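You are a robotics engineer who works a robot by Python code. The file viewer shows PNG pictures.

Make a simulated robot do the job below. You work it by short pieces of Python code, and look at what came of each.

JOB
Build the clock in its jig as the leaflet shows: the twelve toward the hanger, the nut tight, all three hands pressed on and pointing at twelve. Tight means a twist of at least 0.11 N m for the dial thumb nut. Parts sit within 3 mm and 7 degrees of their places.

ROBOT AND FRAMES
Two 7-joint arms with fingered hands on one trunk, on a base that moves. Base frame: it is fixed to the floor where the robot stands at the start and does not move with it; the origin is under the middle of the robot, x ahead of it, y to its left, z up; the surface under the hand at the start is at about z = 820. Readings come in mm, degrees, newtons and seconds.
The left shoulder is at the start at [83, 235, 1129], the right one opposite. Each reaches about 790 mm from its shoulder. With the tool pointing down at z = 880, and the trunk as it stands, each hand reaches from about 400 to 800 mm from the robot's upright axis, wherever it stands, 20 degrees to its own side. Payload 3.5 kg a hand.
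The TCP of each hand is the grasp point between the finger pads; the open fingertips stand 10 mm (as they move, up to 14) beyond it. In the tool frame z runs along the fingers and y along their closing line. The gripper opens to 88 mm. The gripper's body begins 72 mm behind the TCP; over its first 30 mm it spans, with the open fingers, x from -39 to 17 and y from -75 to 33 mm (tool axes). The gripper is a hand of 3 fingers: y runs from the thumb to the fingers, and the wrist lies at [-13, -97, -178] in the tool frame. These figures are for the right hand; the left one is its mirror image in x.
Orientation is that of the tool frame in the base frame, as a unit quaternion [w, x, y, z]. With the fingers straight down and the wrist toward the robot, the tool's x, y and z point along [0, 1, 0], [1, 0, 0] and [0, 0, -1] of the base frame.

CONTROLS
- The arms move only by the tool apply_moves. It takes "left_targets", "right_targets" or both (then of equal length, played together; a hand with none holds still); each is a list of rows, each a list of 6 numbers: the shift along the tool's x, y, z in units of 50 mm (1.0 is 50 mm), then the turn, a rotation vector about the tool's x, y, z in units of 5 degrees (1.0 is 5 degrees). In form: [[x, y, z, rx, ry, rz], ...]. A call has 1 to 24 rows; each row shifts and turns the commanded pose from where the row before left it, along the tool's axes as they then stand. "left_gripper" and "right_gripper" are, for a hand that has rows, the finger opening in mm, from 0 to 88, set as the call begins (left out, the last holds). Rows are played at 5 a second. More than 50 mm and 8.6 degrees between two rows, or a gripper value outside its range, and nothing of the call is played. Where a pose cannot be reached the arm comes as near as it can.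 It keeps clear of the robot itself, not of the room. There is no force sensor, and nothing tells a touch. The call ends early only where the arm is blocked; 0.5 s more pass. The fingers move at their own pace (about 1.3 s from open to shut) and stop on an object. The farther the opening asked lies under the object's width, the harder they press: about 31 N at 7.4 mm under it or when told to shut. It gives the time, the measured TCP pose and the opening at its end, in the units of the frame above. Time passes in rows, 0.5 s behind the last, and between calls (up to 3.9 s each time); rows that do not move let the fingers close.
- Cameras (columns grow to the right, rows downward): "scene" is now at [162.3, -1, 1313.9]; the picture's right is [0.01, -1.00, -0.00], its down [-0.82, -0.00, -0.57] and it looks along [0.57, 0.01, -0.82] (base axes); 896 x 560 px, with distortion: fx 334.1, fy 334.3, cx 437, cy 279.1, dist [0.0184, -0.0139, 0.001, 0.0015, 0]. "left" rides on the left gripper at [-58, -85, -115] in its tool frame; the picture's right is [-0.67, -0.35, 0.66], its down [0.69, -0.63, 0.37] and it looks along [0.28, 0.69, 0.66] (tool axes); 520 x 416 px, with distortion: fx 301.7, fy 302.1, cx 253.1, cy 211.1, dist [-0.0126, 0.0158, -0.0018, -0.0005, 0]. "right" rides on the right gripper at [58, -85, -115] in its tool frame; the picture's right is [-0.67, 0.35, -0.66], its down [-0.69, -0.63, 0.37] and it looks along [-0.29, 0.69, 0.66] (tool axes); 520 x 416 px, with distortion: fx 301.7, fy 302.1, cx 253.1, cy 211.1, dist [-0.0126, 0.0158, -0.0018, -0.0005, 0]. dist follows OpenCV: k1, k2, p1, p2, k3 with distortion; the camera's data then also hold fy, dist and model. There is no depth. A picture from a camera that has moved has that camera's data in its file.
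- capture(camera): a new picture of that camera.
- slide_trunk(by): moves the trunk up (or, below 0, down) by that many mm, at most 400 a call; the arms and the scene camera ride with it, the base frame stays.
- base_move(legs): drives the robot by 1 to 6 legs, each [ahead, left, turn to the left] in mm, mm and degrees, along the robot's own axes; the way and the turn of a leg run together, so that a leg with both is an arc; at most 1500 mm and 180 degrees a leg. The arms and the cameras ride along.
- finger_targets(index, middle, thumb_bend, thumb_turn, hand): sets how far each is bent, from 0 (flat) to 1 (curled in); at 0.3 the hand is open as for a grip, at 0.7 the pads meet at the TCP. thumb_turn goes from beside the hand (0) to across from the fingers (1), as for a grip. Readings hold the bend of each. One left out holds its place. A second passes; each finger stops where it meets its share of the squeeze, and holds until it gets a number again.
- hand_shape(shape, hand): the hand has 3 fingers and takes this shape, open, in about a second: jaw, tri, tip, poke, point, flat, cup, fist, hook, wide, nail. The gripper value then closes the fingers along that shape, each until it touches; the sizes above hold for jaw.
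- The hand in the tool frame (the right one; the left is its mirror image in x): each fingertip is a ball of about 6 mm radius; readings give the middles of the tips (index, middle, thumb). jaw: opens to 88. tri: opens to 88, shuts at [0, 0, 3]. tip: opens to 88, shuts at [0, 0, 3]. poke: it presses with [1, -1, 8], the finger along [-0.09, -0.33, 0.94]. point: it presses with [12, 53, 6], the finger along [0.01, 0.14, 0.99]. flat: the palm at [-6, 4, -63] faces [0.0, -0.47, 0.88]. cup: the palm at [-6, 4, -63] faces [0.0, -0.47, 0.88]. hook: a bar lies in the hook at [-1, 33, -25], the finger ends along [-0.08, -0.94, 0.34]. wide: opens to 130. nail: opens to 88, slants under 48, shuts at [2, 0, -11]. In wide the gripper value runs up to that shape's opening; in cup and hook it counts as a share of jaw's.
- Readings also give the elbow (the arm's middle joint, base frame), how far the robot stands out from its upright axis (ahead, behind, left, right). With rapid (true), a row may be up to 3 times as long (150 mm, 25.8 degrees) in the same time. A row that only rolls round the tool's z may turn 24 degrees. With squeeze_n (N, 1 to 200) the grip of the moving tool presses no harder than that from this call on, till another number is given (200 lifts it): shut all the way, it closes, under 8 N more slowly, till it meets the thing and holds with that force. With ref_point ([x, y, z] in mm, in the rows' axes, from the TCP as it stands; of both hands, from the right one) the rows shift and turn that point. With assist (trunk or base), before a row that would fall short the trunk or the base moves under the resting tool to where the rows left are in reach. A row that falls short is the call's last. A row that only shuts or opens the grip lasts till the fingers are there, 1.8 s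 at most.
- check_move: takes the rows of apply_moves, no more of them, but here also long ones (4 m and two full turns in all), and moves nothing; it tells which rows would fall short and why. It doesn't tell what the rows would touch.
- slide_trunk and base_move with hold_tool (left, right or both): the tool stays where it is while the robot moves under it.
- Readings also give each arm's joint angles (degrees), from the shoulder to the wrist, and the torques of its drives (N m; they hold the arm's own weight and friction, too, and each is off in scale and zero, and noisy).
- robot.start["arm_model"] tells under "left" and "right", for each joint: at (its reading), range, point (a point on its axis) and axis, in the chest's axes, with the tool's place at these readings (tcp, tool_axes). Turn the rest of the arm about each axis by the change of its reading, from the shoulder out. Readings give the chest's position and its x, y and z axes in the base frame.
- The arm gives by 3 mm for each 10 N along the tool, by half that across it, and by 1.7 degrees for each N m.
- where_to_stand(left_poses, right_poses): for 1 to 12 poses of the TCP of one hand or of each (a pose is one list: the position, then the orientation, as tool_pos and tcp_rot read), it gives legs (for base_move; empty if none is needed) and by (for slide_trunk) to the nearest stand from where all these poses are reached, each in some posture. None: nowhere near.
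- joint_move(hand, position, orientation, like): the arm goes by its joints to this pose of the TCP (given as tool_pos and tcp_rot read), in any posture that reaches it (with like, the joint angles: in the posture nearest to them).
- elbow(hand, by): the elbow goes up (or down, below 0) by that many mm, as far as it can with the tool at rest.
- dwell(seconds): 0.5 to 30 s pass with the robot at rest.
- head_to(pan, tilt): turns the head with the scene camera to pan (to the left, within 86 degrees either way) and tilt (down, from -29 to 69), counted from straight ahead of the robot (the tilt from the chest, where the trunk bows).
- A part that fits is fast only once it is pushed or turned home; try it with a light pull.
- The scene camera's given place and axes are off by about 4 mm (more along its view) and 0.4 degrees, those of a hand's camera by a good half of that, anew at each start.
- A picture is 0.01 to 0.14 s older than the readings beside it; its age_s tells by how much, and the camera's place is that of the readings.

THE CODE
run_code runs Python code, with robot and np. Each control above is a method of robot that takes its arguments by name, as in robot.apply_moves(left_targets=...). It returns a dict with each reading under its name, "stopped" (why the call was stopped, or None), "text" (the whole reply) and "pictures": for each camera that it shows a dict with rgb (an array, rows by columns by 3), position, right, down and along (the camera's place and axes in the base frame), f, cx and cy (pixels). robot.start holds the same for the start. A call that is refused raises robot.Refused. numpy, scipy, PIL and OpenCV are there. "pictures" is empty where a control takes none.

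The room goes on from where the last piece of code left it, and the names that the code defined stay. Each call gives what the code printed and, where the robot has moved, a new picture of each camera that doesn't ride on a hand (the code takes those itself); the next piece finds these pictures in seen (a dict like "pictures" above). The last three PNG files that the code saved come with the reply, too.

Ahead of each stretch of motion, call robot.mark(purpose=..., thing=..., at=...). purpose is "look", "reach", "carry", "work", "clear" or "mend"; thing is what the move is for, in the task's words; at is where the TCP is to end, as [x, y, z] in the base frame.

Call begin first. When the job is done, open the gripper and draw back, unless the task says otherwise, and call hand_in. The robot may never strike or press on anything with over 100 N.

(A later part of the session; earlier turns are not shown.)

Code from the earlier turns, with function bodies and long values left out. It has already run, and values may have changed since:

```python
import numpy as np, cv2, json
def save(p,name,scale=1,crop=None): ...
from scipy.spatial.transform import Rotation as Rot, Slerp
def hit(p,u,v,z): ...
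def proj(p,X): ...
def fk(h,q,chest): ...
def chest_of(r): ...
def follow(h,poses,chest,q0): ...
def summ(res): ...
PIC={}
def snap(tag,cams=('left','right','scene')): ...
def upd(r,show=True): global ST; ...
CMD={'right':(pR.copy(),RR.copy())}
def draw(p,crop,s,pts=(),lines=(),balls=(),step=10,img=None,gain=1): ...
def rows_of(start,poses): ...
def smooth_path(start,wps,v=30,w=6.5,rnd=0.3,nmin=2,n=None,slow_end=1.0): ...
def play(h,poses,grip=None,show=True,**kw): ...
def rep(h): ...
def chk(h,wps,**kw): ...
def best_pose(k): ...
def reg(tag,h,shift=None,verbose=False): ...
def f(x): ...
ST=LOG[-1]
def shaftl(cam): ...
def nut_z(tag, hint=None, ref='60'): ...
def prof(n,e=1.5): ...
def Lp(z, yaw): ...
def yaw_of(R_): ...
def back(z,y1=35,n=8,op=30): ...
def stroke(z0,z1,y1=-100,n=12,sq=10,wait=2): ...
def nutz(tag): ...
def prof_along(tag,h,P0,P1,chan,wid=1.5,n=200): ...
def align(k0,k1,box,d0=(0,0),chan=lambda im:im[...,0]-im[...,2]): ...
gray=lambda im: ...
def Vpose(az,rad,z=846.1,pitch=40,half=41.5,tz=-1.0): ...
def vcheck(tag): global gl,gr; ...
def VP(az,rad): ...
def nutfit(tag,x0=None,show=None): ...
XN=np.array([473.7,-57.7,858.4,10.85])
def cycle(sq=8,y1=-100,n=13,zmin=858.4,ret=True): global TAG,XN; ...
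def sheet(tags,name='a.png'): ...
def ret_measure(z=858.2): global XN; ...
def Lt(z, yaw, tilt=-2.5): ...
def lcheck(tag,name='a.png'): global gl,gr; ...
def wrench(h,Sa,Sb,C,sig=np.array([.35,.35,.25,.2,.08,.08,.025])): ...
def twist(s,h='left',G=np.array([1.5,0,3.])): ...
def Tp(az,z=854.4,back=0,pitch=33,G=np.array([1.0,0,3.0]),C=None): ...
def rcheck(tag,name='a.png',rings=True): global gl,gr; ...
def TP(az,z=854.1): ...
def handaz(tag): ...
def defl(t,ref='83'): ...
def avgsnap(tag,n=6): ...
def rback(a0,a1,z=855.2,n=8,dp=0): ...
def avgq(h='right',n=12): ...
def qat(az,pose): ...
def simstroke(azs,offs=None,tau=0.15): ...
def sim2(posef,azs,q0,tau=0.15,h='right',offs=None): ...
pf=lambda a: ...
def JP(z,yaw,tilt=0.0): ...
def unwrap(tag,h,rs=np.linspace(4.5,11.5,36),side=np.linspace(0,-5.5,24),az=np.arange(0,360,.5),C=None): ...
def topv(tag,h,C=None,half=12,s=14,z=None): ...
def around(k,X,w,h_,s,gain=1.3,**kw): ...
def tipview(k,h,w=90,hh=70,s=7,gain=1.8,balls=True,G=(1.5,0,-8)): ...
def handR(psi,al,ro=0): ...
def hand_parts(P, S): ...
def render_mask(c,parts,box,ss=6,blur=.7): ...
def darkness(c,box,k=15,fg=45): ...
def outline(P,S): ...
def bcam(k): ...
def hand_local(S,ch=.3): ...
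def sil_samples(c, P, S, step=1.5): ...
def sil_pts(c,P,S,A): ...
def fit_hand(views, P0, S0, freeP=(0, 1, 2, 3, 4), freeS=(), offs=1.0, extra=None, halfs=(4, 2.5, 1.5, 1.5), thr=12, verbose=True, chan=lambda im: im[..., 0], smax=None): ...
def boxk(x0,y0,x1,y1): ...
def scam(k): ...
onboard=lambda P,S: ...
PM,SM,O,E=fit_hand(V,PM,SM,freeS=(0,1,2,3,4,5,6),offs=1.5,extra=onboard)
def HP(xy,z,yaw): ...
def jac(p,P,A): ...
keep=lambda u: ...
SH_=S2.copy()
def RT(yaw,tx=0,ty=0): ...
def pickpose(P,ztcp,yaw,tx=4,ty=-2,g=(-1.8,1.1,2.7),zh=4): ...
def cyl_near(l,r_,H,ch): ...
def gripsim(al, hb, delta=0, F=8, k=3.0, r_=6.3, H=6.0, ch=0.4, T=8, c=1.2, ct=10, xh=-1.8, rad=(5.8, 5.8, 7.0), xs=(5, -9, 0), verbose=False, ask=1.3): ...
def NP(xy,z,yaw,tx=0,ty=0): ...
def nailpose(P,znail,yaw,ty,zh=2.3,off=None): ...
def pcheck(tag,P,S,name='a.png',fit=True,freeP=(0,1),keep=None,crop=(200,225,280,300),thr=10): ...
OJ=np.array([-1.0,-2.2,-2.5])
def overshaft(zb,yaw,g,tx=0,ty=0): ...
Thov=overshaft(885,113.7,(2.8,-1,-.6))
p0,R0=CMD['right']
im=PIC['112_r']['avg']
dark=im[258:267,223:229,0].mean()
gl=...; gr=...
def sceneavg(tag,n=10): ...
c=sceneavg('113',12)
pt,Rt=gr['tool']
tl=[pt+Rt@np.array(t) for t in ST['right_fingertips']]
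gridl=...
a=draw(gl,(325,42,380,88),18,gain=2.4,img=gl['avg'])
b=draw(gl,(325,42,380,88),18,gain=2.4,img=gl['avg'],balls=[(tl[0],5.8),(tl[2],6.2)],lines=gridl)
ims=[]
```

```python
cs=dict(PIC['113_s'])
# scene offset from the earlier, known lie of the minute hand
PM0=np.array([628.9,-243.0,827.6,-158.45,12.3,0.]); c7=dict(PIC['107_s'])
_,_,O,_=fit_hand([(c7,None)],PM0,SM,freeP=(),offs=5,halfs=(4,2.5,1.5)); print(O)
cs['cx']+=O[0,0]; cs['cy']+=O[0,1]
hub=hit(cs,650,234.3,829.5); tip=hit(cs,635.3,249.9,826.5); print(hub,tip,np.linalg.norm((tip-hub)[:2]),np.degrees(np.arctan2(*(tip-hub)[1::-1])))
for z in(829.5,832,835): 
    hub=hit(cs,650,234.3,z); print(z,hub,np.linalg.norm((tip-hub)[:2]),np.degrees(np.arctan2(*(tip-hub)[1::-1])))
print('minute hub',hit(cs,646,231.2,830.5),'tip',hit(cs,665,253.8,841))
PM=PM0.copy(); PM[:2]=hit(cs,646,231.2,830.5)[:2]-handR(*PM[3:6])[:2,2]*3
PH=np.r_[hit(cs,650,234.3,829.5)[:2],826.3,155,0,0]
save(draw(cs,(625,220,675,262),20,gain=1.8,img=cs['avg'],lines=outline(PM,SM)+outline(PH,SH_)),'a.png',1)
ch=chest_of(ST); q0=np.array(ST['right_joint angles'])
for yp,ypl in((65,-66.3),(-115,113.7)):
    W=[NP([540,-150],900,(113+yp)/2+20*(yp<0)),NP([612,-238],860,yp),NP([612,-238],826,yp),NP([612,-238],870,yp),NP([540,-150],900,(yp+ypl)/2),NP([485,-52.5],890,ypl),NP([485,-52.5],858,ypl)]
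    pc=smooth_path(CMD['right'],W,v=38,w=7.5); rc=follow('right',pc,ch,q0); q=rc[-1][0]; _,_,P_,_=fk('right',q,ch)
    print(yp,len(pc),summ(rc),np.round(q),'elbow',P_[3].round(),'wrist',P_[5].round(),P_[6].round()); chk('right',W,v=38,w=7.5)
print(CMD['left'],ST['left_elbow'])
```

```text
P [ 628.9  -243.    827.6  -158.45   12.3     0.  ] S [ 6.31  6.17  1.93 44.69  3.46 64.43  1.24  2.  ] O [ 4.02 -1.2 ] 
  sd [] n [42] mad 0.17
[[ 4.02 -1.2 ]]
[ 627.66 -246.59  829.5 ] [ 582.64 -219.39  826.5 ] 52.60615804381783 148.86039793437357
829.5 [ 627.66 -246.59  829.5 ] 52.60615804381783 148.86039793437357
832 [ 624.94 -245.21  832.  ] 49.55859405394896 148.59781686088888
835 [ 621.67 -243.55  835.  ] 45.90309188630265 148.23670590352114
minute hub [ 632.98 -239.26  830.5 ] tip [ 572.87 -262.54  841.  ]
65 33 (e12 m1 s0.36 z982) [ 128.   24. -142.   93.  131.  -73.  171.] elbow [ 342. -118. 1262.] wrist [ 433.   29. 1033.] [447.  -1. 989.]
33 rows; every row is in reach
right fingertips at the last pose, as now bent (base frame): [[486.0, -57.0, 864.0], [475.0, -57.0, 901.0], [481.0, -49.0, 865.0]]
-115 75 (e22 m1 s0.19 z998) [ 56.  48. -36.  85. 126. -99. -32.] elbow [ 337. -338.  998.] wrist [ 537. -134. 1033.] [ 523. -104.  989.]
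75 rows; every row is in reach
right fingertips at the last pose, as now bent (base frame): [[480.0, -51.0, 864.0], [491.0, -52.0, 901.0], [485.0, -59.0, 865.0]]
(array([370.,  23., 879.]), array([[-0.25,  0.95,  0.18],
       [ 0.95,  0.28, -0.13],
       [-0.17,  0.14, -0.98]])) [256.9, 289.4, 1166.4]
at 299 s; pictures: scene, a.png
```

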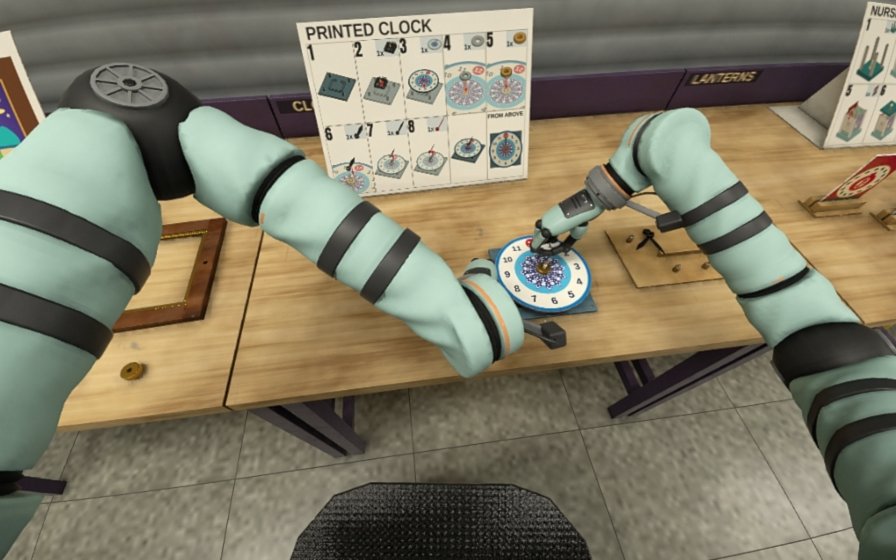

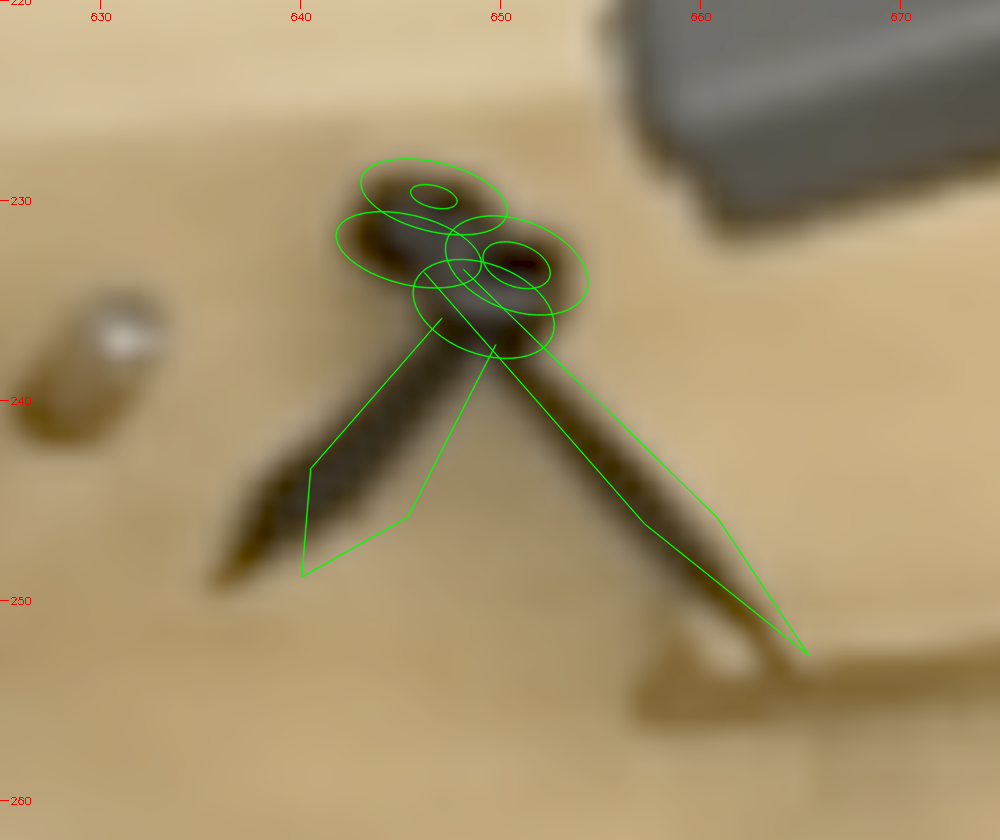

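```python
OFFB=np.array([-1.9,-2.0,-1.8])
PH=np.array([622.0,-243.8,832,148.3,-8,0])
T=HP(PH,866,-76); T=(T[0]-OFFB,T[1])
robot.mark(purpose='mend',thing='hour hand',at=[float(a) for a in T[0]+OFFB])
W=[(CMD['right'][0]+[6,-10,16],RT(106)),(np.array([560,-165,900.]),RT(15)),T]
ps=smooth_path(CMD['right'],W,v=40,w=9.5,rnd=.45,n=24)
rows=np.array(rows_of(CMD['right'],ps)); print('max step',np.linalg.norm(rows[:,:3],axis=1).max()*50,np.linalg.norm(rows[:,3:],axis=1).max()*5)
play('right',ps,grip=60,rapid=True)
r=robot.hand_shape(shape='jaw',hand='right'); upd(r,False); rep('right')
avgsnap('114',8); c=bcam('114_r'); cs2=sceneavg('114')
m=proj(c,PH[:3]).astype(int)
save(np.hstack([draw(c,(m[0]-45,m[1]-40,m[0]+55,m[1]+70),9,gain=2.1,img=c['avg'],lines=outline(PM,SM)+outline(PH,SH_)),draw(c,(m[0]-45,m[1]-40,m[0]+55,m[1]+70),9,gain=2.1,img=c['avg'])]),'a.png',1)
```

```text
max step 15.637669756266456 8.52584277564244
t 303.7 right tcp [ 623.1 -242.   867.5] err [-2.4  -1.22 -2.9 ] rot err [0.11 0.01 0.01] w 60.1 
   tips [[0.5, 36.2, -3.7], [-6.7, -3.1, -40.3], [-0.2, -36.4, -4.2]] bend [0.46, 0.93, 0.38, 1.0] 
   q [56.1, 31.9, -10.3, 70.4, 66.2, -158.2, 158.3] tq [14.18, 6.01, 2.85, 4.09, -0.36, -0.2, 0.05] elbow [337.2, -274.4, 966.0]
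t 304.6 right tcp [ 623.  -242.   867.6] err [-2.5  -1.22 -2.8 ] rot err [ 0.01 -0.11  0.14] w 82.8 
   tips [[4.6, 48.7, 2.3], [-9.1, 45.4, 4.1], [0.7, -50.4, 1.8]] bend [0.31, 0.34, 0.32, 0.97] 
   q [56.0, 32.0, -10.4, 70.5, 66.1, -158.0, 158.2] tq [14.63, 6.68, 3.05, 3.61, -0.29, -0.24, 0.04] elbow [331.6, -276.0, 967.2]
at 305 s; pictures: scene, a.png
```

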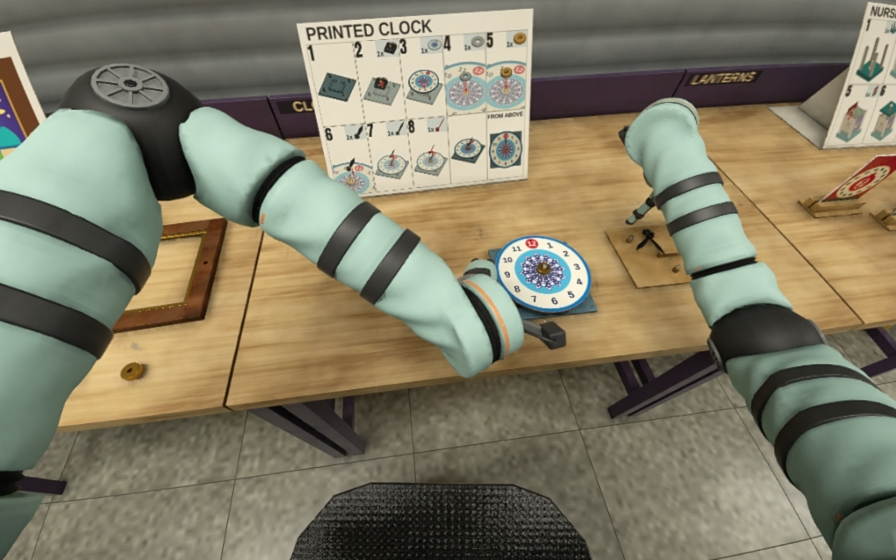

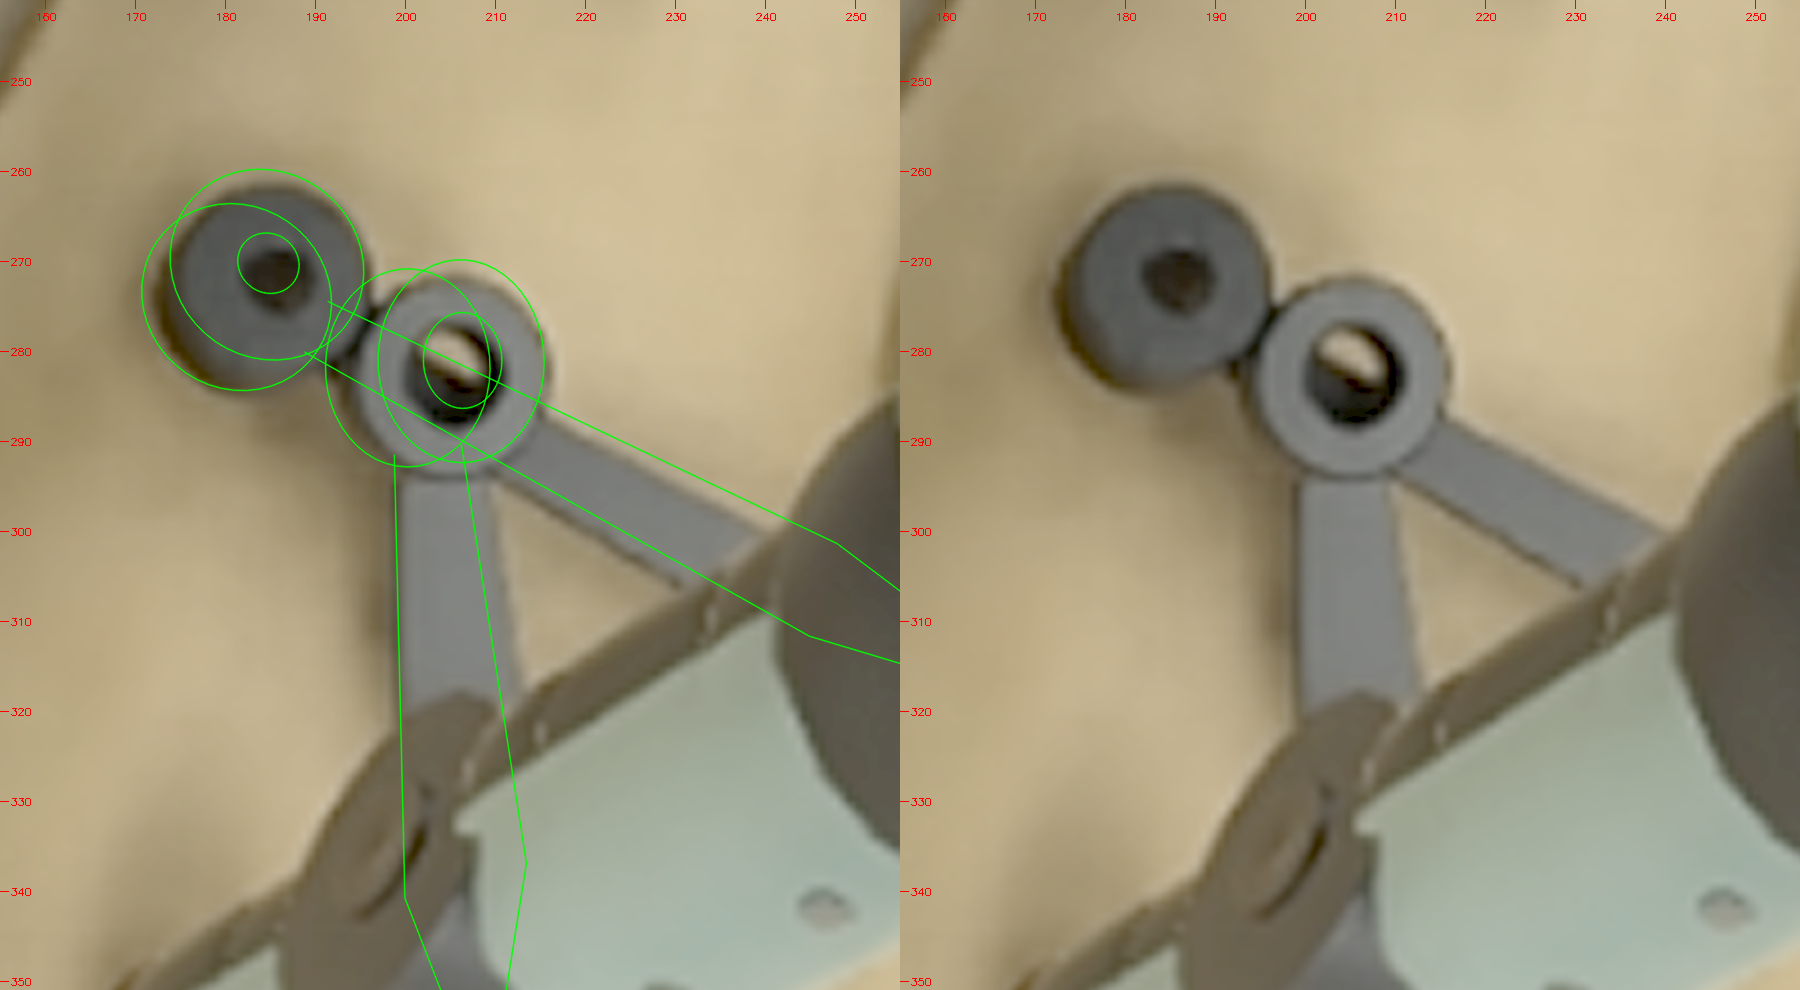

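```python
BZ=826.5   # board top as the hand cameras see it
csn=dict(PIC['114_s']); csn['cx']+=4.02; csn['cy']-=1.2
csm=dict(PIC['113_s']); csm['cx']+=4.02; csm['cy']-=1.2
def notnear(p,r_): return lambda u:np.linalg.norm(u-np.array(p),axis=1)>r_
thumbfree=lambda u:(u[:,1]<316-(u[:,0]-208).clip(0)*.56)
km=lambda u:notnear((205,283),13.5)(u)&thumbfree(u)&((u[:,1]<290)|(u[:,0]>212))
PM=PM0.copy(); PM[:3]=[632.5,-239.5,827.8]
PM,_,O,Em=fit_hand([(c,km),(csm,lambda u:notnear((650,234.5),6)(u))],PM,SM,freeP=(0,1,2,3,4),offs=.5,extra=lambda P,S:[(P[2]-6*np.sin(np.radians(P[4]))-BZ)/.5*.4],halfs=(3,2,1.5,1.5))
kh=lambda u:notnear((185,272),15)(u)&thumbfree(u)&~((u[:,0]>208.5)&(u[:,1]>285)&(u[:,1]<296))
def circ_edges(cam,C,Rh,r_,sign,half=1.5,keep=None):
    a=np.linspace(0,2*np.pi,40,endpoint=False); X=C+np.c_[r_*np.cos(a),r_*np.sin(a),0*a]@Rh.T; return X
best=None
for ro in(-20,-10,10,20):
    P=np.array([622.0,-243.8,831.5,148.3,-7,ro]); P[:2]=hit(c,205,283,837)[:2]-handR(*P[3:6])[:2,2]*6
    tipz=lambda P,S:[((P[:3]+handR(*P[3:6])@[S[5],0,0])[2]-BZ-.3)/1*.4]
    P,_,O,E=fit_hand([(c,kh),(csm,lambda u:notnear((646,231),5)(u)&notnear((652,240),3)(u))],P,SH_,freeP=(0,1,2,3,4,5),offs=.5,extra=tipz,halfs=(3,2,1.5,1.5),thr=8)
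    if best is None or len(E[0][0])>=best[0]: best=(len(E[0][0]),P,E)
PH=best[1]; print(PH)
crop=(m[0]-35,m[1]-30,m[0]+45,m[1]+50); a=draw(c,crop,12,gain=2.1,img=c['avg'],lines=outline(PM,SM)+outline(PH,SH_))
for q in np.r_[best[2][0][1],Em[0][1]]: cv2.circle(a,tuple(int(x) for x in (q-crop[:2])*12),2,(255,0,0),-1)
save(np.hstack([a,draw(csm,(627,218,675,266),20,gain=1.8,img=csm['avg'],lines=outline(PM,SM)+outline(PH,SH_))]),'a.png',1)
Rm=handR(*PM[3:6]); Rh=handR(*PH[3:6]); print('hour in minute frame',Rm.T@(PH[:3]-PM[:3]),Rm.T@Rh[:,2],'axis',Rh[:,2])
```

```text
P [ 631.48 -239.22  828.07 -159.88   12.35    0.  ] S [ 6.31  6.17  1.93 44.69  3.46 64.43  1.24  2.  ] O [ 0.15 -0.18  0.03  0.15] 
  sd [0.33 0.4  0.5  0.42 0.77] n [67, 33] mad 0.1
P [ 621.84 -242.24  830.61  149.18   -4.43  -31.02] S [ 6.35  6.17  2.59 31.88  4.6  45.38  1.3   3.  ] O [-0.08  0.    0.45  0.08] 
  sd [0.39 0.77 1.12 0.91 1.42 1.82] n [30, 26] mad 0.3
P [ 621.1  -243.09  834.62  146.79  -10.55   20.58] S [ 6.35  6.17  2.59 31.88  4.6  45.38  1.3   3.  ] O [-0.01 -0.06  0.    1.13] 
  sd [0.42 0.83 1.43 0.68 1.2  3.33] n [41, 28] mad 0.16
P [ 621.14 -242.82  835.13  147.15  -10.25   22.59] S [ 6.35  6.17  2.59 31.88  4.6  45.38  1.3   3.  ] O [ 0.07 -0.11 -0.02  1.29] 
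  sd [0.42 0.79 1.33 0.63 1.19 3.  ] n [47, 29] mad 0.19
P [ 621.14 -242.82  835.14  147.11  -10.21   22.77] S [ 6.35  6.17  2.59 31.88  4.6  45.38  1.3   3.  ] O [ 0.07 -0.11 -0.01  1.28] 
  sd [0.43 0.82 1.39 0.66 1.26 3.06] n [47, 29] mad 0.21
[ 621.14 -242.82  835.14  147.11  -10.21   22.77]
hour in minute frame [12.2  -0.18  4.57] [-0.01 -0.36  0.93] axis [0.07 0.41 0.91]
at 305 s; pictures: a.png
```

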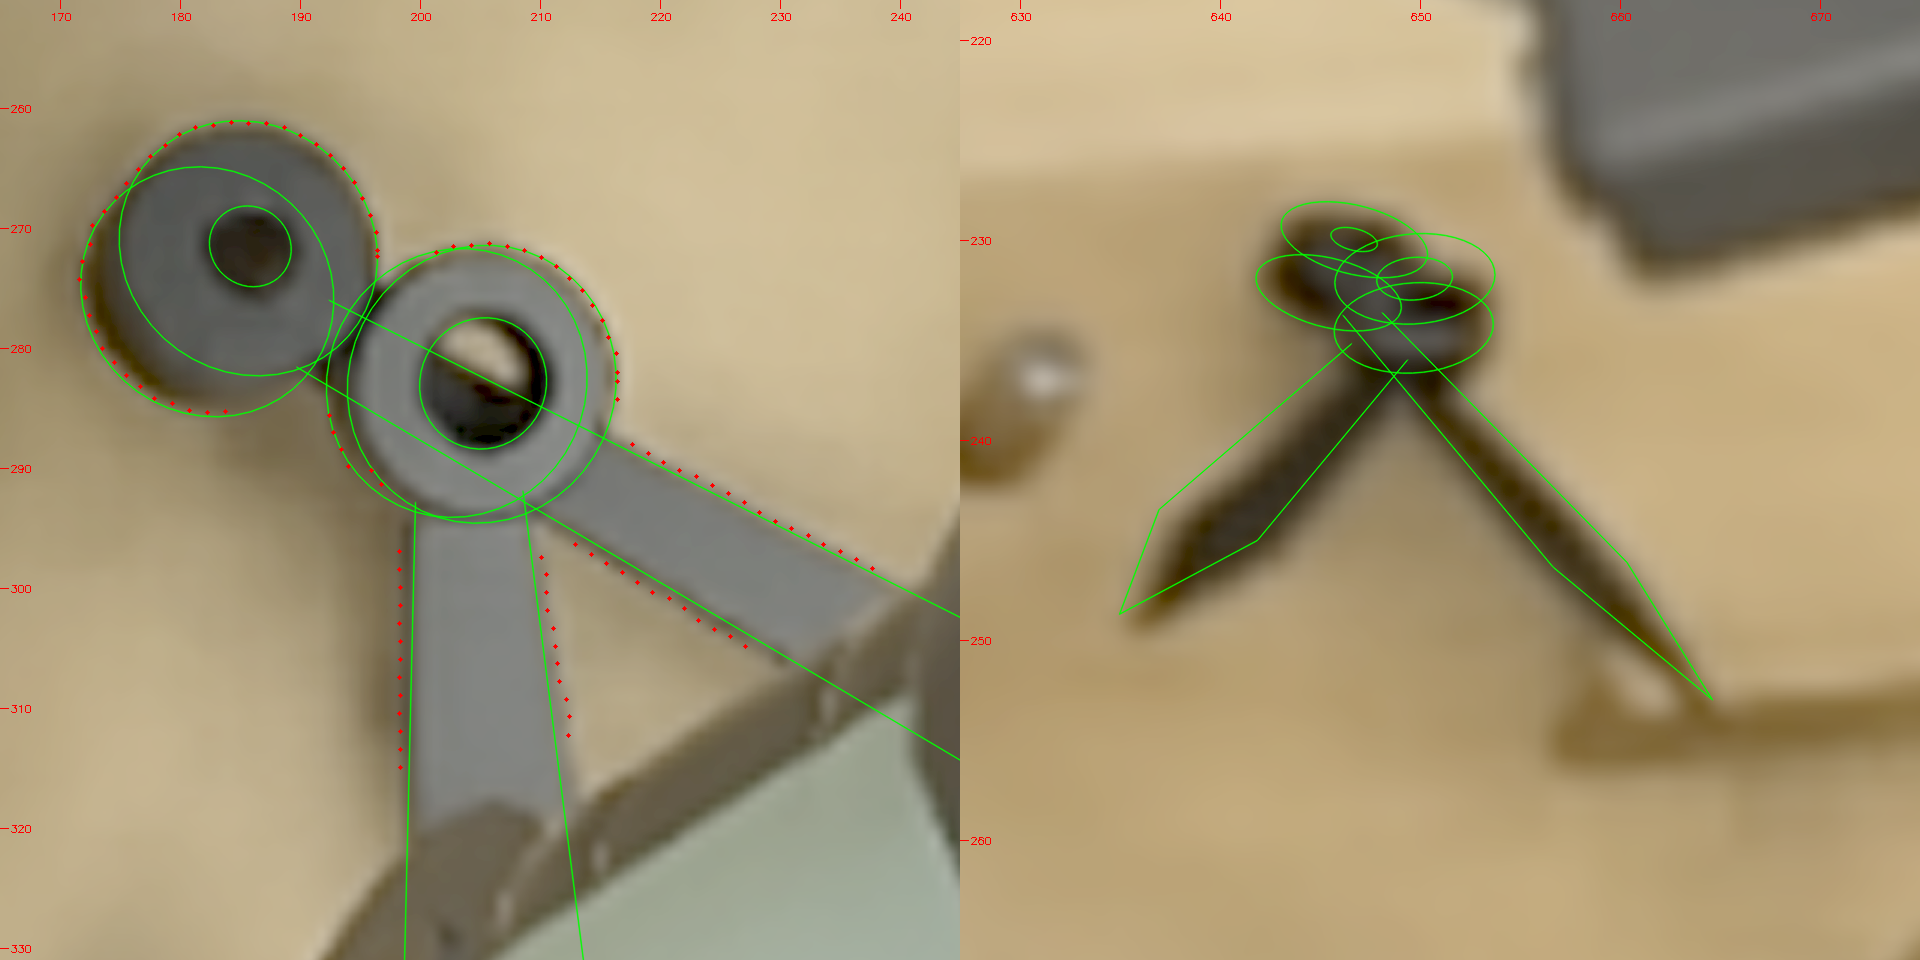

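```python
def rest(P,S):
    Rm=handR(*PM[3:6]); Rh=handR(*P[3:6]); e=PM[:3]+Rm@[12.3,-2.3,1.24]
    return [((P[:3]+Rh@[S[5],0,0])[2]-BZ-.4)/.5*.4,((e-P[:3])@Rh[:,2])/.2*.4]
P=PH.copy(); P[2]=832.8; P[4]=-7.5; P[5]=19; P[:2]=hit(c,205,283,838.5)[:2]-handR(*P[3:6])[:2,2]*6.1
S_=SH_.copy()
PH,S_,O,E=fit_hand([(c,kh),(csm,lambda u:notnear((646,231),5)(u)&notnear((652,240),3)(u))],P,S_,freeP=(0,1,2,3,4,5),freeS=(0,2),offs=.5,extra=rest,halfs=(3,2,1.5,1.5),thr=8)
Rh=handR(*PH[3:6]); print('axis',Rh[:,2],'tilt',np.degrees(np.arccos(Rh[2,2])),'az',np.degrees(np.arctan2(Rh[1,2],Rh[0,2])),handR(*PM[3:6]).T@(PH[:3]-PM[:3]))
def gripsim2(P0,R0,B0,Ry,F=8,k=3.,r_=6.3,H=6.1,ch=.4,T=10,c=1.2,ct=10,rad=(5.8,5.8,6.3),ask=1.3,com=(8.6,0,2.3),mg=.012):
    # world frame; B0 open ball centres (index, middle, thumb); Ry tool axes
    P=P0.copy(); Rh=R0.copy(); B=np.array(B0,float); ex,ey=Ry[:,0],Ry[:,1]; sg=[1,1,-1]; share=[F/2,F/2,F]; trav=[0,0,0]; lat=0
    for i in range(3):
        for _ in range(1500):
            q,nn,d=cyl_near(Rh.T@(B[i]-P),r_,H,ch); f=k*max(0,rad[i]-d)*(Rh@nn)
            if f@ey*sg[i]>=share[i]: break
            B[i]-=sg[i]*.02*ey
    dt=.02; log=[]; Bc=B.copy()
    for it in range(int(T/dt)):
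        A=np.eye(6)*1e-4; w=np.zeros(6); zs=[]; nc=0
        for i in range(3):
            l=Rh.T@(B[i]-P); q,nn,d=cyl_near(l,r_,H,ch); zs.append(l[2]); nn=Rh@nn; f=k*max(0,rad[i]-d); rr=Rh@q
            if f*(nn@ey)*sg[i]<share[i]*.8 and trav[i]<ask: B[i]-=sg[i]*3*dt*ey; trav[i]+=3*dt
            if i==2: dl=np.clip(f*(nn@ex)-1.3*lat,-5,5)*dt/c*.5; lat+=dl; B[i]+=dl*ex
            if f<=0: continue
            nc+=1; w+=np.r_[-f*nn,np.cross(rr,-f*nn)]; G=np.hstack([np.eye(3),-np.array([[0,-rr[2],rr[1]],[rr[2],0,-rr[0]],[-rr[1],rr[0],0]])])
            A+=G.T@(c*(np.eye(3)-np.outer(nn,nn))+c*.15*np.outer(nn,nn))@G; A[3:,3:]+=c*ct*np.outer(nn,nn)
        if nc<2: return 'LOST %.1f'%(it*dt),Bc
        w+=np.r_[0,0,-mg,np.cross(Rh@com,[0,0,-mg])]
        v=np.linalg.solve(A,w); P=P+v[:3]*dt; Rh=Rot.from_rotvec(v[3:]*dt).as_matrix()@Rh
        if it in(0,int(2/dt),int(T/dt)-1): log.append(np.round(zs,1).tolist())
    return (log,'tilt %.0f'%np.degrees(np.arccos(-Rh[:,2]@Ry[:,2])),'x %.1f'%((P+Rh[:,2]*3-B[:2].mean(0))@ex)),Bc
def dist_hand(X,P,S,hub=True):
    l=handR(*P[3:6]).T@(X-P[:3]); d1=cyl_near(l,S[0],S[1],.3)[2]
    s=np.clip(l[0],S[0],S[5]); w_=np.interp(s,[S[0]-1,S[3],S[5]],[S[2],S[4],0]); d2=np.linalg.norm(l-[s,np.clip(l[1],-w_,w_),np.clip(l[2],0,S[6])]); return (d1,d2)
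def balls_for(yaw,tx,ty,zt):
    R_=RT(yaw,tx,ty); C=PH[:3]+Rh[:,2]*3.5; tips=np.array([[5,17,3],[-9,17,3],[0,-18,2.3]]); g=np.array([-1.8,1,2.7])
    p=C-R_@g; th=p+R_@[0,-11,2.3]; dz=zt-th[2]
    p=p+Rh[:,2]*dz/Rh[2,2]
    return p,R_,[p+R_@t for t in tips]
for yaw in(-76,-68,-60):
    for tx in(0,-8,-15):
        for zt in(834.3,835.3):
            p,R_,B0=balls_for(yaw,tx,0,zt); res,Bc=gripsim2(PH[:3],Rh,B0,R_,F=6)
            print(yaw,tx,zt,res,'z',Bc[:,2].round(1),'to minute',[np.round(min(dist_hand(b,PM,SM))-5.8,1) for b in Bc],'own blade',np.round(dist_hand(Bc[2],PH,SH_)[1]-6.3,1))
```

```text
P [ 620.58 -244.04  833.03  146.87   -8.16   20.79] S [ 6.38  6.17  3.24 31.88  4.6  45.38  1.3   3.  ] O [ 0.01 -0.06 -0.2   0.38] 
  sd [0.33 0.29 0.28 0.61 0.8  3.48 0.1  0.07] n [49, 28] mad 0.1
axis [0.08 0.37 0.93] tilt 22.26496058945192 az 77.36607578097093 [12.67  0.77  2.3 ]
-76 0 834.3 ([[-1.0, -2.9, 5.4], [0.3, -5.7, 2.1], [0.7, -5.8, 1.4]], 'tilt 30', 'x -1.5') z [833.6 833.6 834.3] to minute [np.float64(-0.3), np.float64(-1.7), np.float64(2.3)] own blade 0.3
-76 0 835.3 ([[-0.0, -2.2, 6.5], [1.8, -4.3, 3.3], [1.8, -5.8, 2.2]], 'tilt 35', 'x -1.5') z [834.6 834.6 835.3] to minute [np.float64(-0.5), np.float64(-0.8), np.float64(2.5)] own blade 1.0
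-76 -8 834.3 ([[1.9, -0.5, 5.7], [2.6, 1.7, 3.0], [2.3, 2.4, 2.4]], 'tilt 2', 'x -5.3') z [836.4 836.5 834.5] to minute [np.float64(-0.6), np.float64(0.0), np.float64(2.1)] own blade 0.6
-76 -8 835.3 ([[3.0, 0.5, 6.7], [3.8, 3.0, 4.4], [3.5, 3.8, 3.8]], 'tilt 2', 'x -5.5') z [837.4 837.5 835.5] to minute [np.float64(-0.5), np.float64(0.3), np.float64(2.3)] own blade 1.3
-76 -15 834.3 ([[4.4, 2.1, 5.9], [4.5, 3.7, 4.5], [4.1, 4.2, 4.2]], 'tilt 2', 'x -5.3') z [838.9 838.9 834.7] to minute [np.float64(0.1), np.float64(0.9), np.float64(2.0)] own blade 1.0
-76 -15 835.3 LOST 4.7 z [839.9 839.9 835.7] to minute [np.float64(0.6), np.float64(1.5), np.float64(2.2)] own blade 1.6
-68 0 834.3 ([[-0.5, -3.0, 5.2], [1.3, -5.7, 2.2], [1.2, -5.8, 1.7]], 'tilt 33', 'x -1.5') z [833.6 833.6 834.3] to minute [np.float64(-1.7), np.float64(-0.8), np.float64(3.1)] own blade -0.7
-68 0 835.3 ([[0.6, -2.3, 6.3], [2.0, -4.7, 3.3], [1.9, -5.8, 2.3]], 'tilt 35', 'x -1.6') z [834.6 834.6 835.3] to minute [np.float64(-2.0), np.float64(0.3), np.float64(3.8)] own blade 0.1
-68 -8 834.3 ([[2.4, -0.6, 5.5], [2.9, 1.6, 3.0], [2.4, 2.4, 2.4]], 'tilt 2', 'x -5.4') z [836.4 836.5 834.5] to minute [np.float64(-1.9), np.float64(1.1), np.float64(3.3)] own blade -0.3
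-68 -8 835.3 ([[3.5, 0.4, 6.5], [4.0, 2.9, 4.3], [3.6, 3.7, 3.7]], 'tilt 2', 'x -5.6') z [837.4 837.5 835.5] to minute [np.float64(-1.7), np.float64(1.4), np.float64(3.5)] own blade 0.5
-68 -15 834.3 ([[5.0, 2.0, 5.7], [4.7, 3.7, 4.5], [4.1, 4.2, 4.2]], 'tilt 2', 'x -5.3') z [838.9 838.9 834.7] to minute [np.float64(-0.8), np.float64(1.8), np.float64(3.2)] own blade 0.0
-68 -15 835.3 LOST 4.7 z [839.9 839.9 835.7] to minute [np.float64(-0.2), np.float64(2.4), np.float64(3.3)] own blade 0.8
-60 0 834.3 ([[0.1, -3.0, 4.9], [1.7, -5.7, 2.3], [1.4, -5.8, 1.8]], 'tilt 34', 'x -1.5') z [833.6 833.6 834.3] to minute [np.float64(-3.2), np.float64(-0.0), np.float64(3.0)] own blade -1.8
-60 0 835.3 ([[1.2, -2.3, 5.9], [2.2, -4.9, 3.3], [1.9, -5.8, 2.3]], 'tilt 35', 'x -1.6') z [834.6 834.6 835.3] to minute [np.float64(-3.5), np.float64(1.2), np.float64(3.7)] own blade -0.9
-60 -8 834.3 ([[3.0, -0.6, 5.2], [3.1, 1.5, 3.0], [2.5, 2.4, 2.4]], 'tilt 3', 'x -5.4') z [836.4 836.5 834.5] to minute [np.float64(-3.1), np.float64(2.1), np.float64(3.2)] own blade -1.4
-60 -8 835.3 ([[4.1, 0.4, 6.2], [4.2, 2.8, 4.2], [3.7, 3.6, 3.7]], 'tilt 2', 'x -5.7') z [837.4 837.5 835.5] to minute [np.float64(-2.6), np.float64(2.4), np.float64(3.9)] own blade -0.5
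-60 -15 834.3 ([[5.5, 1.9, 5.5], [4.9, 3.6, 4.5], [4.3, 4.3, 4.3]], 'tilt 2', 'x -5.2') z [838.9 838.9 834.7] to minute [np.float64(-1.4), np.float64(2.7), np.float64(3.4)] own blade -0.9
-60 -15 835.3 LOST 5.2 z [839.9 839.9 835.7] to minute [np.float64(-0.7), np.float64(3.2), np.float64(4.0)] own blade -0.1
at 305 s; pictures: none, as the robot has not moved
```

```python
def gsim(P0,R0,B0,Ry,F=6,k=3.,r_=6.3,H=6.1,ch=.4,T=16,c=1.2,ct=10,rad=(5.8,5.8,6.3),ask=1.3,com=(8.6,0,2.3),mg=.012,kl=(5,5,1.3),kf=4.2):
    # each finger: a spring (kf) toward an aim that follows until it has its share, at most `ask` past the first hold
    P=P0.copy(); Rh=R0.copy(); B=np.array(B0,float); ex,ey=Ry[:,0],Ry[:,1]; sg=[1,1,-1]; share=[F/2,F/2,F]; trav=np.zeros(3); lat=np.zeros(3)
    for i in range(3):
        for _ in range(1500):
            q,nn,d=cyl_near(Rh.T@(B[i]-P),r_,H,ch); f=k*max(0,rad[i]-d)*(Rh@nn)
            if f@ey*sg[i]>=share[i]: break
            B[i]-=sg[i]*.02*ey
    dt=.025; log=[]; Bc=B.copy()
    for it in range(int(T/dt)):
        A=np.eye(6)*1e-4; w=np.zeros(6); zs=[]; fs=[]
        for i in range(3):
            l=Rh.T@(B[i]-P); q,nn,d=cyl_near(l,r_,H,ch); zs.append(l[2]); nn=Rh@nn; f=k*max(0,rad[i]-d); rr=Rh@q; fs.append(f); fy=f*(nn@ey)*sg[i]
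            if fy<share[i]*.9 and trav[i]<ask: B[i]-=sg[i]*2*dt*ey; trav[i]+=2*dt
            elif fy>share[i]*1.5: B[i]+=sg[i]*1*dt*ey; trav[i]-=1*dt
            dl=np.clip(f*(nn@ex)-kl[i]*lat[i],-5,5)*dt/c*.7; lat[i]+=dl; B[i]+=dl*ex
            if f<=0: continue
            w+=np.r_[-f*nn,np.cross(rr,-f*nn)]; G=np.hstack([np.eye(3),-np.array([[0,-rr[2],rr[1]],[rr[2],0,-rr[0]],[-rr[1],rr[0],0]])])
            A+=G.T@(c*(np.eye(3)-np.outer(nn,nn))+c*.15*np.outer(nn,nn))@G; A[3:,3:]+=c*ct*np.outer(nn,nn)
        if np.sum(np.array(fs)>.1)<2: return 'LOST %.1f'%(it*dt),Bc
        w+=np.r_[0,0,-mg,np.cross(Rh@com,[0,0,-mg])]
        v=np.linalg.solve(A,w); P=P+v[:3]*dt; Rh=Rot.from_rotvec(v[3:]*dt).as_matrix()@Rh
        if it in(0,int(3/dt),int(T/dt)-1): log.append('zh%s f%s x%.1f'%(np.round(zs,1).tolist(),np.round(fs,1).tolist(),(P+Rh[:,2]*3-B[:2].mean(0))@ex))
    return log,Bc
def balls_for(yaw,tx,ty,zt,xs=(5,-9,0),gx=-1.8):
    R_=RT(yaw,tx,ty); C=PH[:3]+Rh[:,2]*3.5; tips=np.array([[xs[0],17,3],[xs[1],17,3],[xs[2],-18,2.3]]); g=np.array([gx,1,2.7])
    p=C-R_@g; th=p+R_@[0,-11,2.3]; dz=zt-th[2]
    p=p+Rh[:,2]*dz/Rh[2,2]
    return p,R_,[p+R_@t for t in tips]
for nm,xs,gx in(('jaw',(5,-9,0),-1.5),('tri',(7.7,-7,.6),.4)):
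    for F,ask in((6,3),(6,1.3),(6,.3),(3,1),(12,.5)):
        p,R_,B0=balls_for(-72,-10,3,834.5,xs,gx); res,Bc=gsim(PH[:3],Rh,B0,R_,F=F,ask=ask); print(nm,F,ask,res)
```

```text
jaw 6 3 LOST 15.3
jaw 6 1.3 ['zh[3.2, -0.1, 5.8] f[3.8, 4.1, 6.2] x0.4', 'zh[3.4, 2.7, 3.3] f[3.8, 4.4, 5.7] x0.1', 'zh[2.8, 3.2, 3.2] f[0.0, 4.2, 4.2] x-3.8']
jaw 6 0.3 ['zh[3.2, -0.1, 5.8] f[3.8, 4.1, 6.2] x0.4', 'zh[3.4, 2.6, 3.3] f[2.7, 3.9, 4.9] x-0.2', 'zh[3.1, 3.1, 3.1] f[1.5, 4.2, 4.6] x-0.5']
jaw 3 1 ['zh[3.1, -0.3, 6.0] f[1.9, 1.9, 3.1] x0.4', 'zh[3.6, 1.9, 3.7] f[1.7, 1.9, 2.8] x0.4', 'zh[3.1, 3.1, 3.1] f[1.0, 2.6, 3.0] x-0.6']
jaw 12 0.5 LOST 2.6
tri 6 3 ['zh[3.7, -0.0, 5.6] f[4.1, 4.0, 6.1] x-0.1', 'zh[3.5, 2.9, 3.4] f[4.2, 4.5, 5.6] x0.5', 'zh[3.3, 3.3, 3.3] f[5.5, 2.1, 5.8] x1.9']
tri 6 1.3 ['zh[3.7, -0.0, 5.6] f[4.1, 4.0, 6.1] x-0.1', 'zh[3.5, 2.8, 3.4] f[4.0, 3.9, 5.4] x0.2', 'zh[3.3, 3.3, 3.3] f[4.1, 3.9, 5.4] x0.2']
tri 6 0.3 ['zh[3.7, -0.0, 5.6] f[4.1, 4.0, 6.1] x-0.1', 'zh[3.5, 2.7, 3.4] f[3.4, 3.9, 5.1] x-0.4', 'zh[3.2, 3.3, 3.3] f[2.9, 4.2, 5.0] x-0.6']
tri 3 1 ['zh[3.5, -0.2, 5.8] f[2.0, 1.9, 3.1] x-0.1', 'zh[3.7, 2.0, 3.8] f[1.8, 1.8, 2.8] x0.1', 'zh[3.3, 3.3, 3.3] f[1.9, 1.8, 2.8] x0.2']
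tri 12 0.5 LOST 0.0
at 305 s; pictures: none, as the robot has not moved
```

```python
SHh=SH_.copy(); SHh[2]=2.9
out=[]
for yaw in(-80,-76,-72,-68):
    for tx in(-9,-12,-15):
        for ty in(0,-5,-10):
            p,R_,B0=balls_for(yaw,tx,ty,834.6,(7.7,-7,.6),.4); res,Bc=gsim(PH[:3],Rh,B0,R_,F=3,ask=1,T=.05)
            zh=[(Rh.T@(b-PH[:3]))[2] for b in Bc]; cl=[min(dist_hand(b,PM,SM))-5.8 for b in Bc]; ob=dist_hand(Bc[2],PH,SHh)[1]-6.3
            print(yaw,tx,ty,'zh',np.round(zh,1),'clear',np.round(cl,1),'own',round(ob,1))
for yaw,tx,ty in((-74,-12,-6),):
    p,R_,B0=balls_for(yaw,tx,ty,834.6,(7.7,-7,.6),.4)
    for zt in(834.6,835.4,836):
        p2,R2,B2=balls_for(yaw,tx,ty,zt,(7.7,-7,.6),.4); print(zt,gsim(PH[:3],Rh,B2,R2,F=3,ask=1)[0])
    chk('right',[(p-OFFB+[0,0,14],R_),(p-OFFB,R_)],v=8,w=4)
```

```text
-80 -9 0 zh [2.3 0.1 6.1] clear [0.3 0.2 3.5] own 0.8
-80 -9 -5 zh [1.6 0.7 6. ] clear [0.2 0.4 3.5] own 0.7
-80 -9 -10 zh [1.  1.3 6. ] clear [0.2 0.6 3.5] own 0.7
-80 -12 0 zh [3.4 1.2 6.2] clear [0.5 0.6 3.4] own 0.9
-80 -12 -5 zh [2.8 1.8 6.1] clear [0.3 0.8 3.5] own 0.8
-80 -12 -10 zh [2.1 2.5 6. ] clear [0.2 1.2 3.5] own 0.7
-80 -15 0 zh [4.5 2.4 6.2] clear [0.9 1.1 3.4] own 1.0
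-80 -15 -5 zh [3.9 3.  6.1] clear [0.6 1.5 3.4] own 0.9
-80 -15 -10 zh [3.2 3.6 6.1] clear [0.3 1.9 3.5] own 0.8
-76 -9 0 zh [ 2.6 -0.   6. ] clear [-0.4  0.8  4.1] own 0.3
-76 -9 -5 zh [1.9 0.6 5.9] clear [-0.5  0.9  4.1] own 0.2
-76 -9 -10 zh [1.3 1.2 5.8] clear [-0.5  1.2  4.1] own 0.1
-76 -12 0 zh [3.7 1.2 6. ] clear [-0.1  1.1  4. ] own 0.4
-76 -12 -5 zh [3.  1.8 6. ] clear [-0.4  1.4  4.1] own 0.3
-76 -12 -10 zh [2.4 2.4 5.9] clear [-0.5  1.7  4.1] own 0.2
-76 -15 0 zh [4.8 2.3 6.1] clear [0.4 1.6 4. ] own 0.5
-76 -15 -5 zh [4.2 2.9 6. ] clear [-0.   1.9  4. ] own 0.4
-76 -15 -10 zh [3.5 3.5 5.9] clear [-0.3  2.3  4.1] own 0.3
-72 -9 0 zh [ 2.9 -0.1  5.8] clear [-1.   1.4  4.5] own -0.3
-72 -9 -5 zh [2.2 0.6 5.8] clear [-1.2  1.5  4.4] own -0.4
-72 -9 -10 zh [1.5 1.2 5.7] clear [-1.3  1.7  4.4] own -0.4
-72 -12 0 zh [4.  1.1 5.9] clear [-0.6  1.7  4.5] own -0.2
-72 -12 -5 zh [3.3 1.7 5.8] clear [-1.   1.9  4.5] own -0.3
-72 -12 -10 zh [2.7 2.3 5.7] clear [-1.2  2.2  4.4] own -0.4
-72 -15 0 zh [5.1 2.2 5.9] clear [-0.1  2.1  4.5] own -0.1
-72 -15 -5 zh [4.4 2.8 5.9] clear [-0.5  2.4  4.5] own -0.2
-72 -15 -10 zh [3.8 3.4 5.8] clear [-0.9  2.7  4.4] own -0.3
-68 -9 0 zh [ 3.1 -0.1  5.7] clear [-1.6  1.9  4.4] own -0.9
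-68 -9 -5 zh [2.5 0.5 5.6] clear [-1.9  2.   4.3] own -0.9
-68 -9 -10 zh [1.8 1.1 5.5] clear [-2.1  2.2  4.3] own -1.0
-68 -12 0 zh [4.3 1.1 5.7] clear [-1.1  2.2  4.4] own -0.7
-68 -12 -5 zh [3.6 1.7 5.7] clear [-1.6  2.3  4.4] own -0.8
-68 -12 -10 zh [3.  2.3 5.6] clear [-1.9  2.6  4.3] own -0.9
-68 -15 0 zh [5.4 2.2 5.8] clear [-0.5  2.5  4.5] own -0.6
-68 -15 -5 zh [4.7 2.8 5.7] clear [-1.   2.8  4.4] own -0.7
-68 -15 -10 zh [4.1 3.4 5.6] clear [-1.4  3.1  4.4] own -0.8
834.6 ['zh[3.1, 1.9, 5.9] f[2.0, 2.0, 3.0] x-0.0', 'zh[3.7, 3.2, 4.2] f[1.8, 1.8, 2.7] x0.0', 'zh[3.8, 3.8, 3.8] f[1.8, 2.0, 2.8] x-0.1']
835.4 ['zh[3.9, 2.7, 6.7] f[2.0, 2.0, 3.1] x-0.1', 'zh[4.5, 4.0, 6.1] f[1.9, 1.8, 2.8] x-0.1', 'zh[5.0, 5.0, 5.0] f[1.7, 2.5, 3.1] x-0.7']
836 LOST 6.5
8 rows; every row is in reach
right fingertips at the last pose, as now bent (base frame): [[638.0, -286.0, 846.0], [624.0, -287.0, 845.0], [607.0, -194.0, 826.0]]
at 305 s; pictures: scene
```

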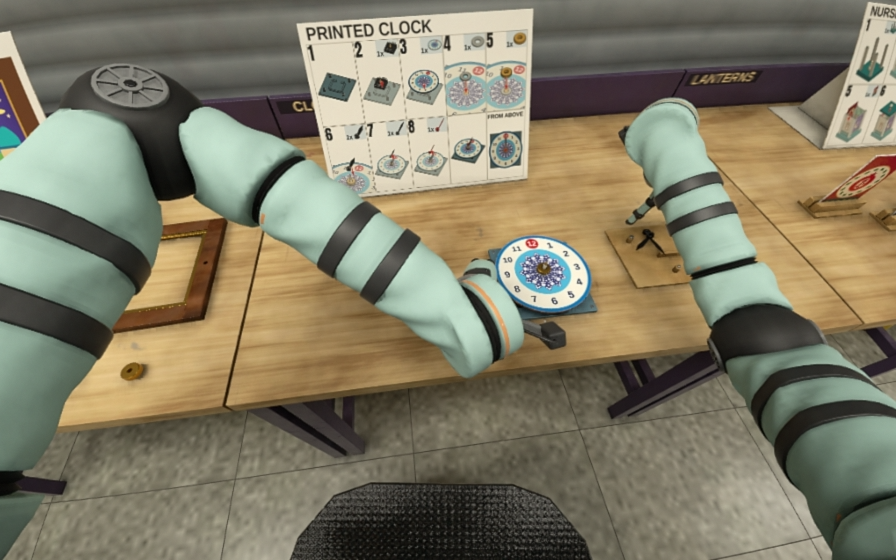

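```python
OFFB=np.array([-2.3,-1.4,-2.4])
p,Rg,B0=balls_for(-77,-10.5,-7,834.6,(7.7,-7,.6),.4); Pg=p.copy(); print(Pg)
robot.mark(purpose='mend',thing='hour hand',at=[float(a) for a in Pg])
r=robot.hand_shape(shape='tri',hand='right'); upd(r,False)
p0,R0=CMD['right']; Ta=(Pg-OFFB+Rh[:,2]*.0+[0,0,2.5],Rg); mid=Ta[0]+[0,1.5,16]
sl=Slerp([0,1],Rot.from_matrix([R0,Rg]))
ps=[(p0+(mid-p0)*f,sl(f).as_matrix()) for f in(.03,.1,.22,.42,.7,1)]+[(mid+(Ta[0]-mid)*f,Rg) for f in(.3,.6,.83,.95,1)]
play('right',ps,grip=18)
def pcheck3(tag,P,S,name='a.png',fit=True,freeP=(0,1),keep=None,crop=(200,230,275,300),thr=8,extra_lines=()):
    avgsnap(tag,5); c=bcam(tag+'_r'); pt,Rt=best_pose(tag+'_r'); tl=[pt+Rt@np.array(t) for t in ST['right_fingertips']]
    if fit: P,_,_,E=fit_hand([(c,keep)],P,S,freeP=freeP,offs=0,thr=thr,halfs=(2.5,1.5,1.5))
    Rh=handR(*P[3:6]); loc=[Rh.T@(t-P[:3]) for t in tl]
    print('off',pt-CMD['right'][0],'ball z',[float(t[2].round(1)) for t in tl],'in hub (rho,phi,zh)',[(float(np.hypot(*l[:2]).round(1)),int(np.degrees(np.arctan2(l[1],l[0]))),float(l[2].round(1))) for l in loc],'hub in tool',Rt.T@(P[:3]+Rh[:,2]*3.5-pt))
    a=draw(c,crop,12,lines=outline(P,S)+list(extra_lines),balls=[(tl[0],5.8),(tl[1],5.8),(tl[2],6.3)],gain=2,img=c['avg'])
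    if fit:
        for q in E[0][1]: cv2.circle(a,tuple(int(x) for x in (q-crop[:2])*12),2,(255,0,0),-1)
    save(np.hstack([a,draw(c,crop,12,gain=2,img=c['avg'])]),name,1); return P
P1=pcheck3('115',PH,SH_,fit=False,extra_lines=outline(PM,SM))
```

```text
[ 620.47 -241.29  838.84]
t 308.1 right tcp [ 620.2 -241.2  842.1] err [-2.57 -1.31 -1.64] rot err [-0.18  0.13 -0.53] w 17.3 
   tips [[7.6, 14.8, 4.1], [-7.8, 15.5, 2.5], [0.5, -14.9, 3.4]] bend [0.61, 0.62, 0.62, 1.0] 
   q [58.6, 23.1, -7.1, 58.6, 41.3, -152.9, 147.4] tq [14.85, 5.34, 1.99, 4.36, -0.4, -0.34, 0.07] elbow [337.8, -225.5, 954.3]
off [-2.47 -1.85 -1.52] ball z [840.0, 843.6, 836.1] in hub (rho,phi,zh) [(16.3, 161, 3.2), (18.2, 108, 4.0), (14.3, -39, 8.5)] hub in tool [ 1.1  -0.01  5.97]
at 308 s; pictures: scene, a.png
```

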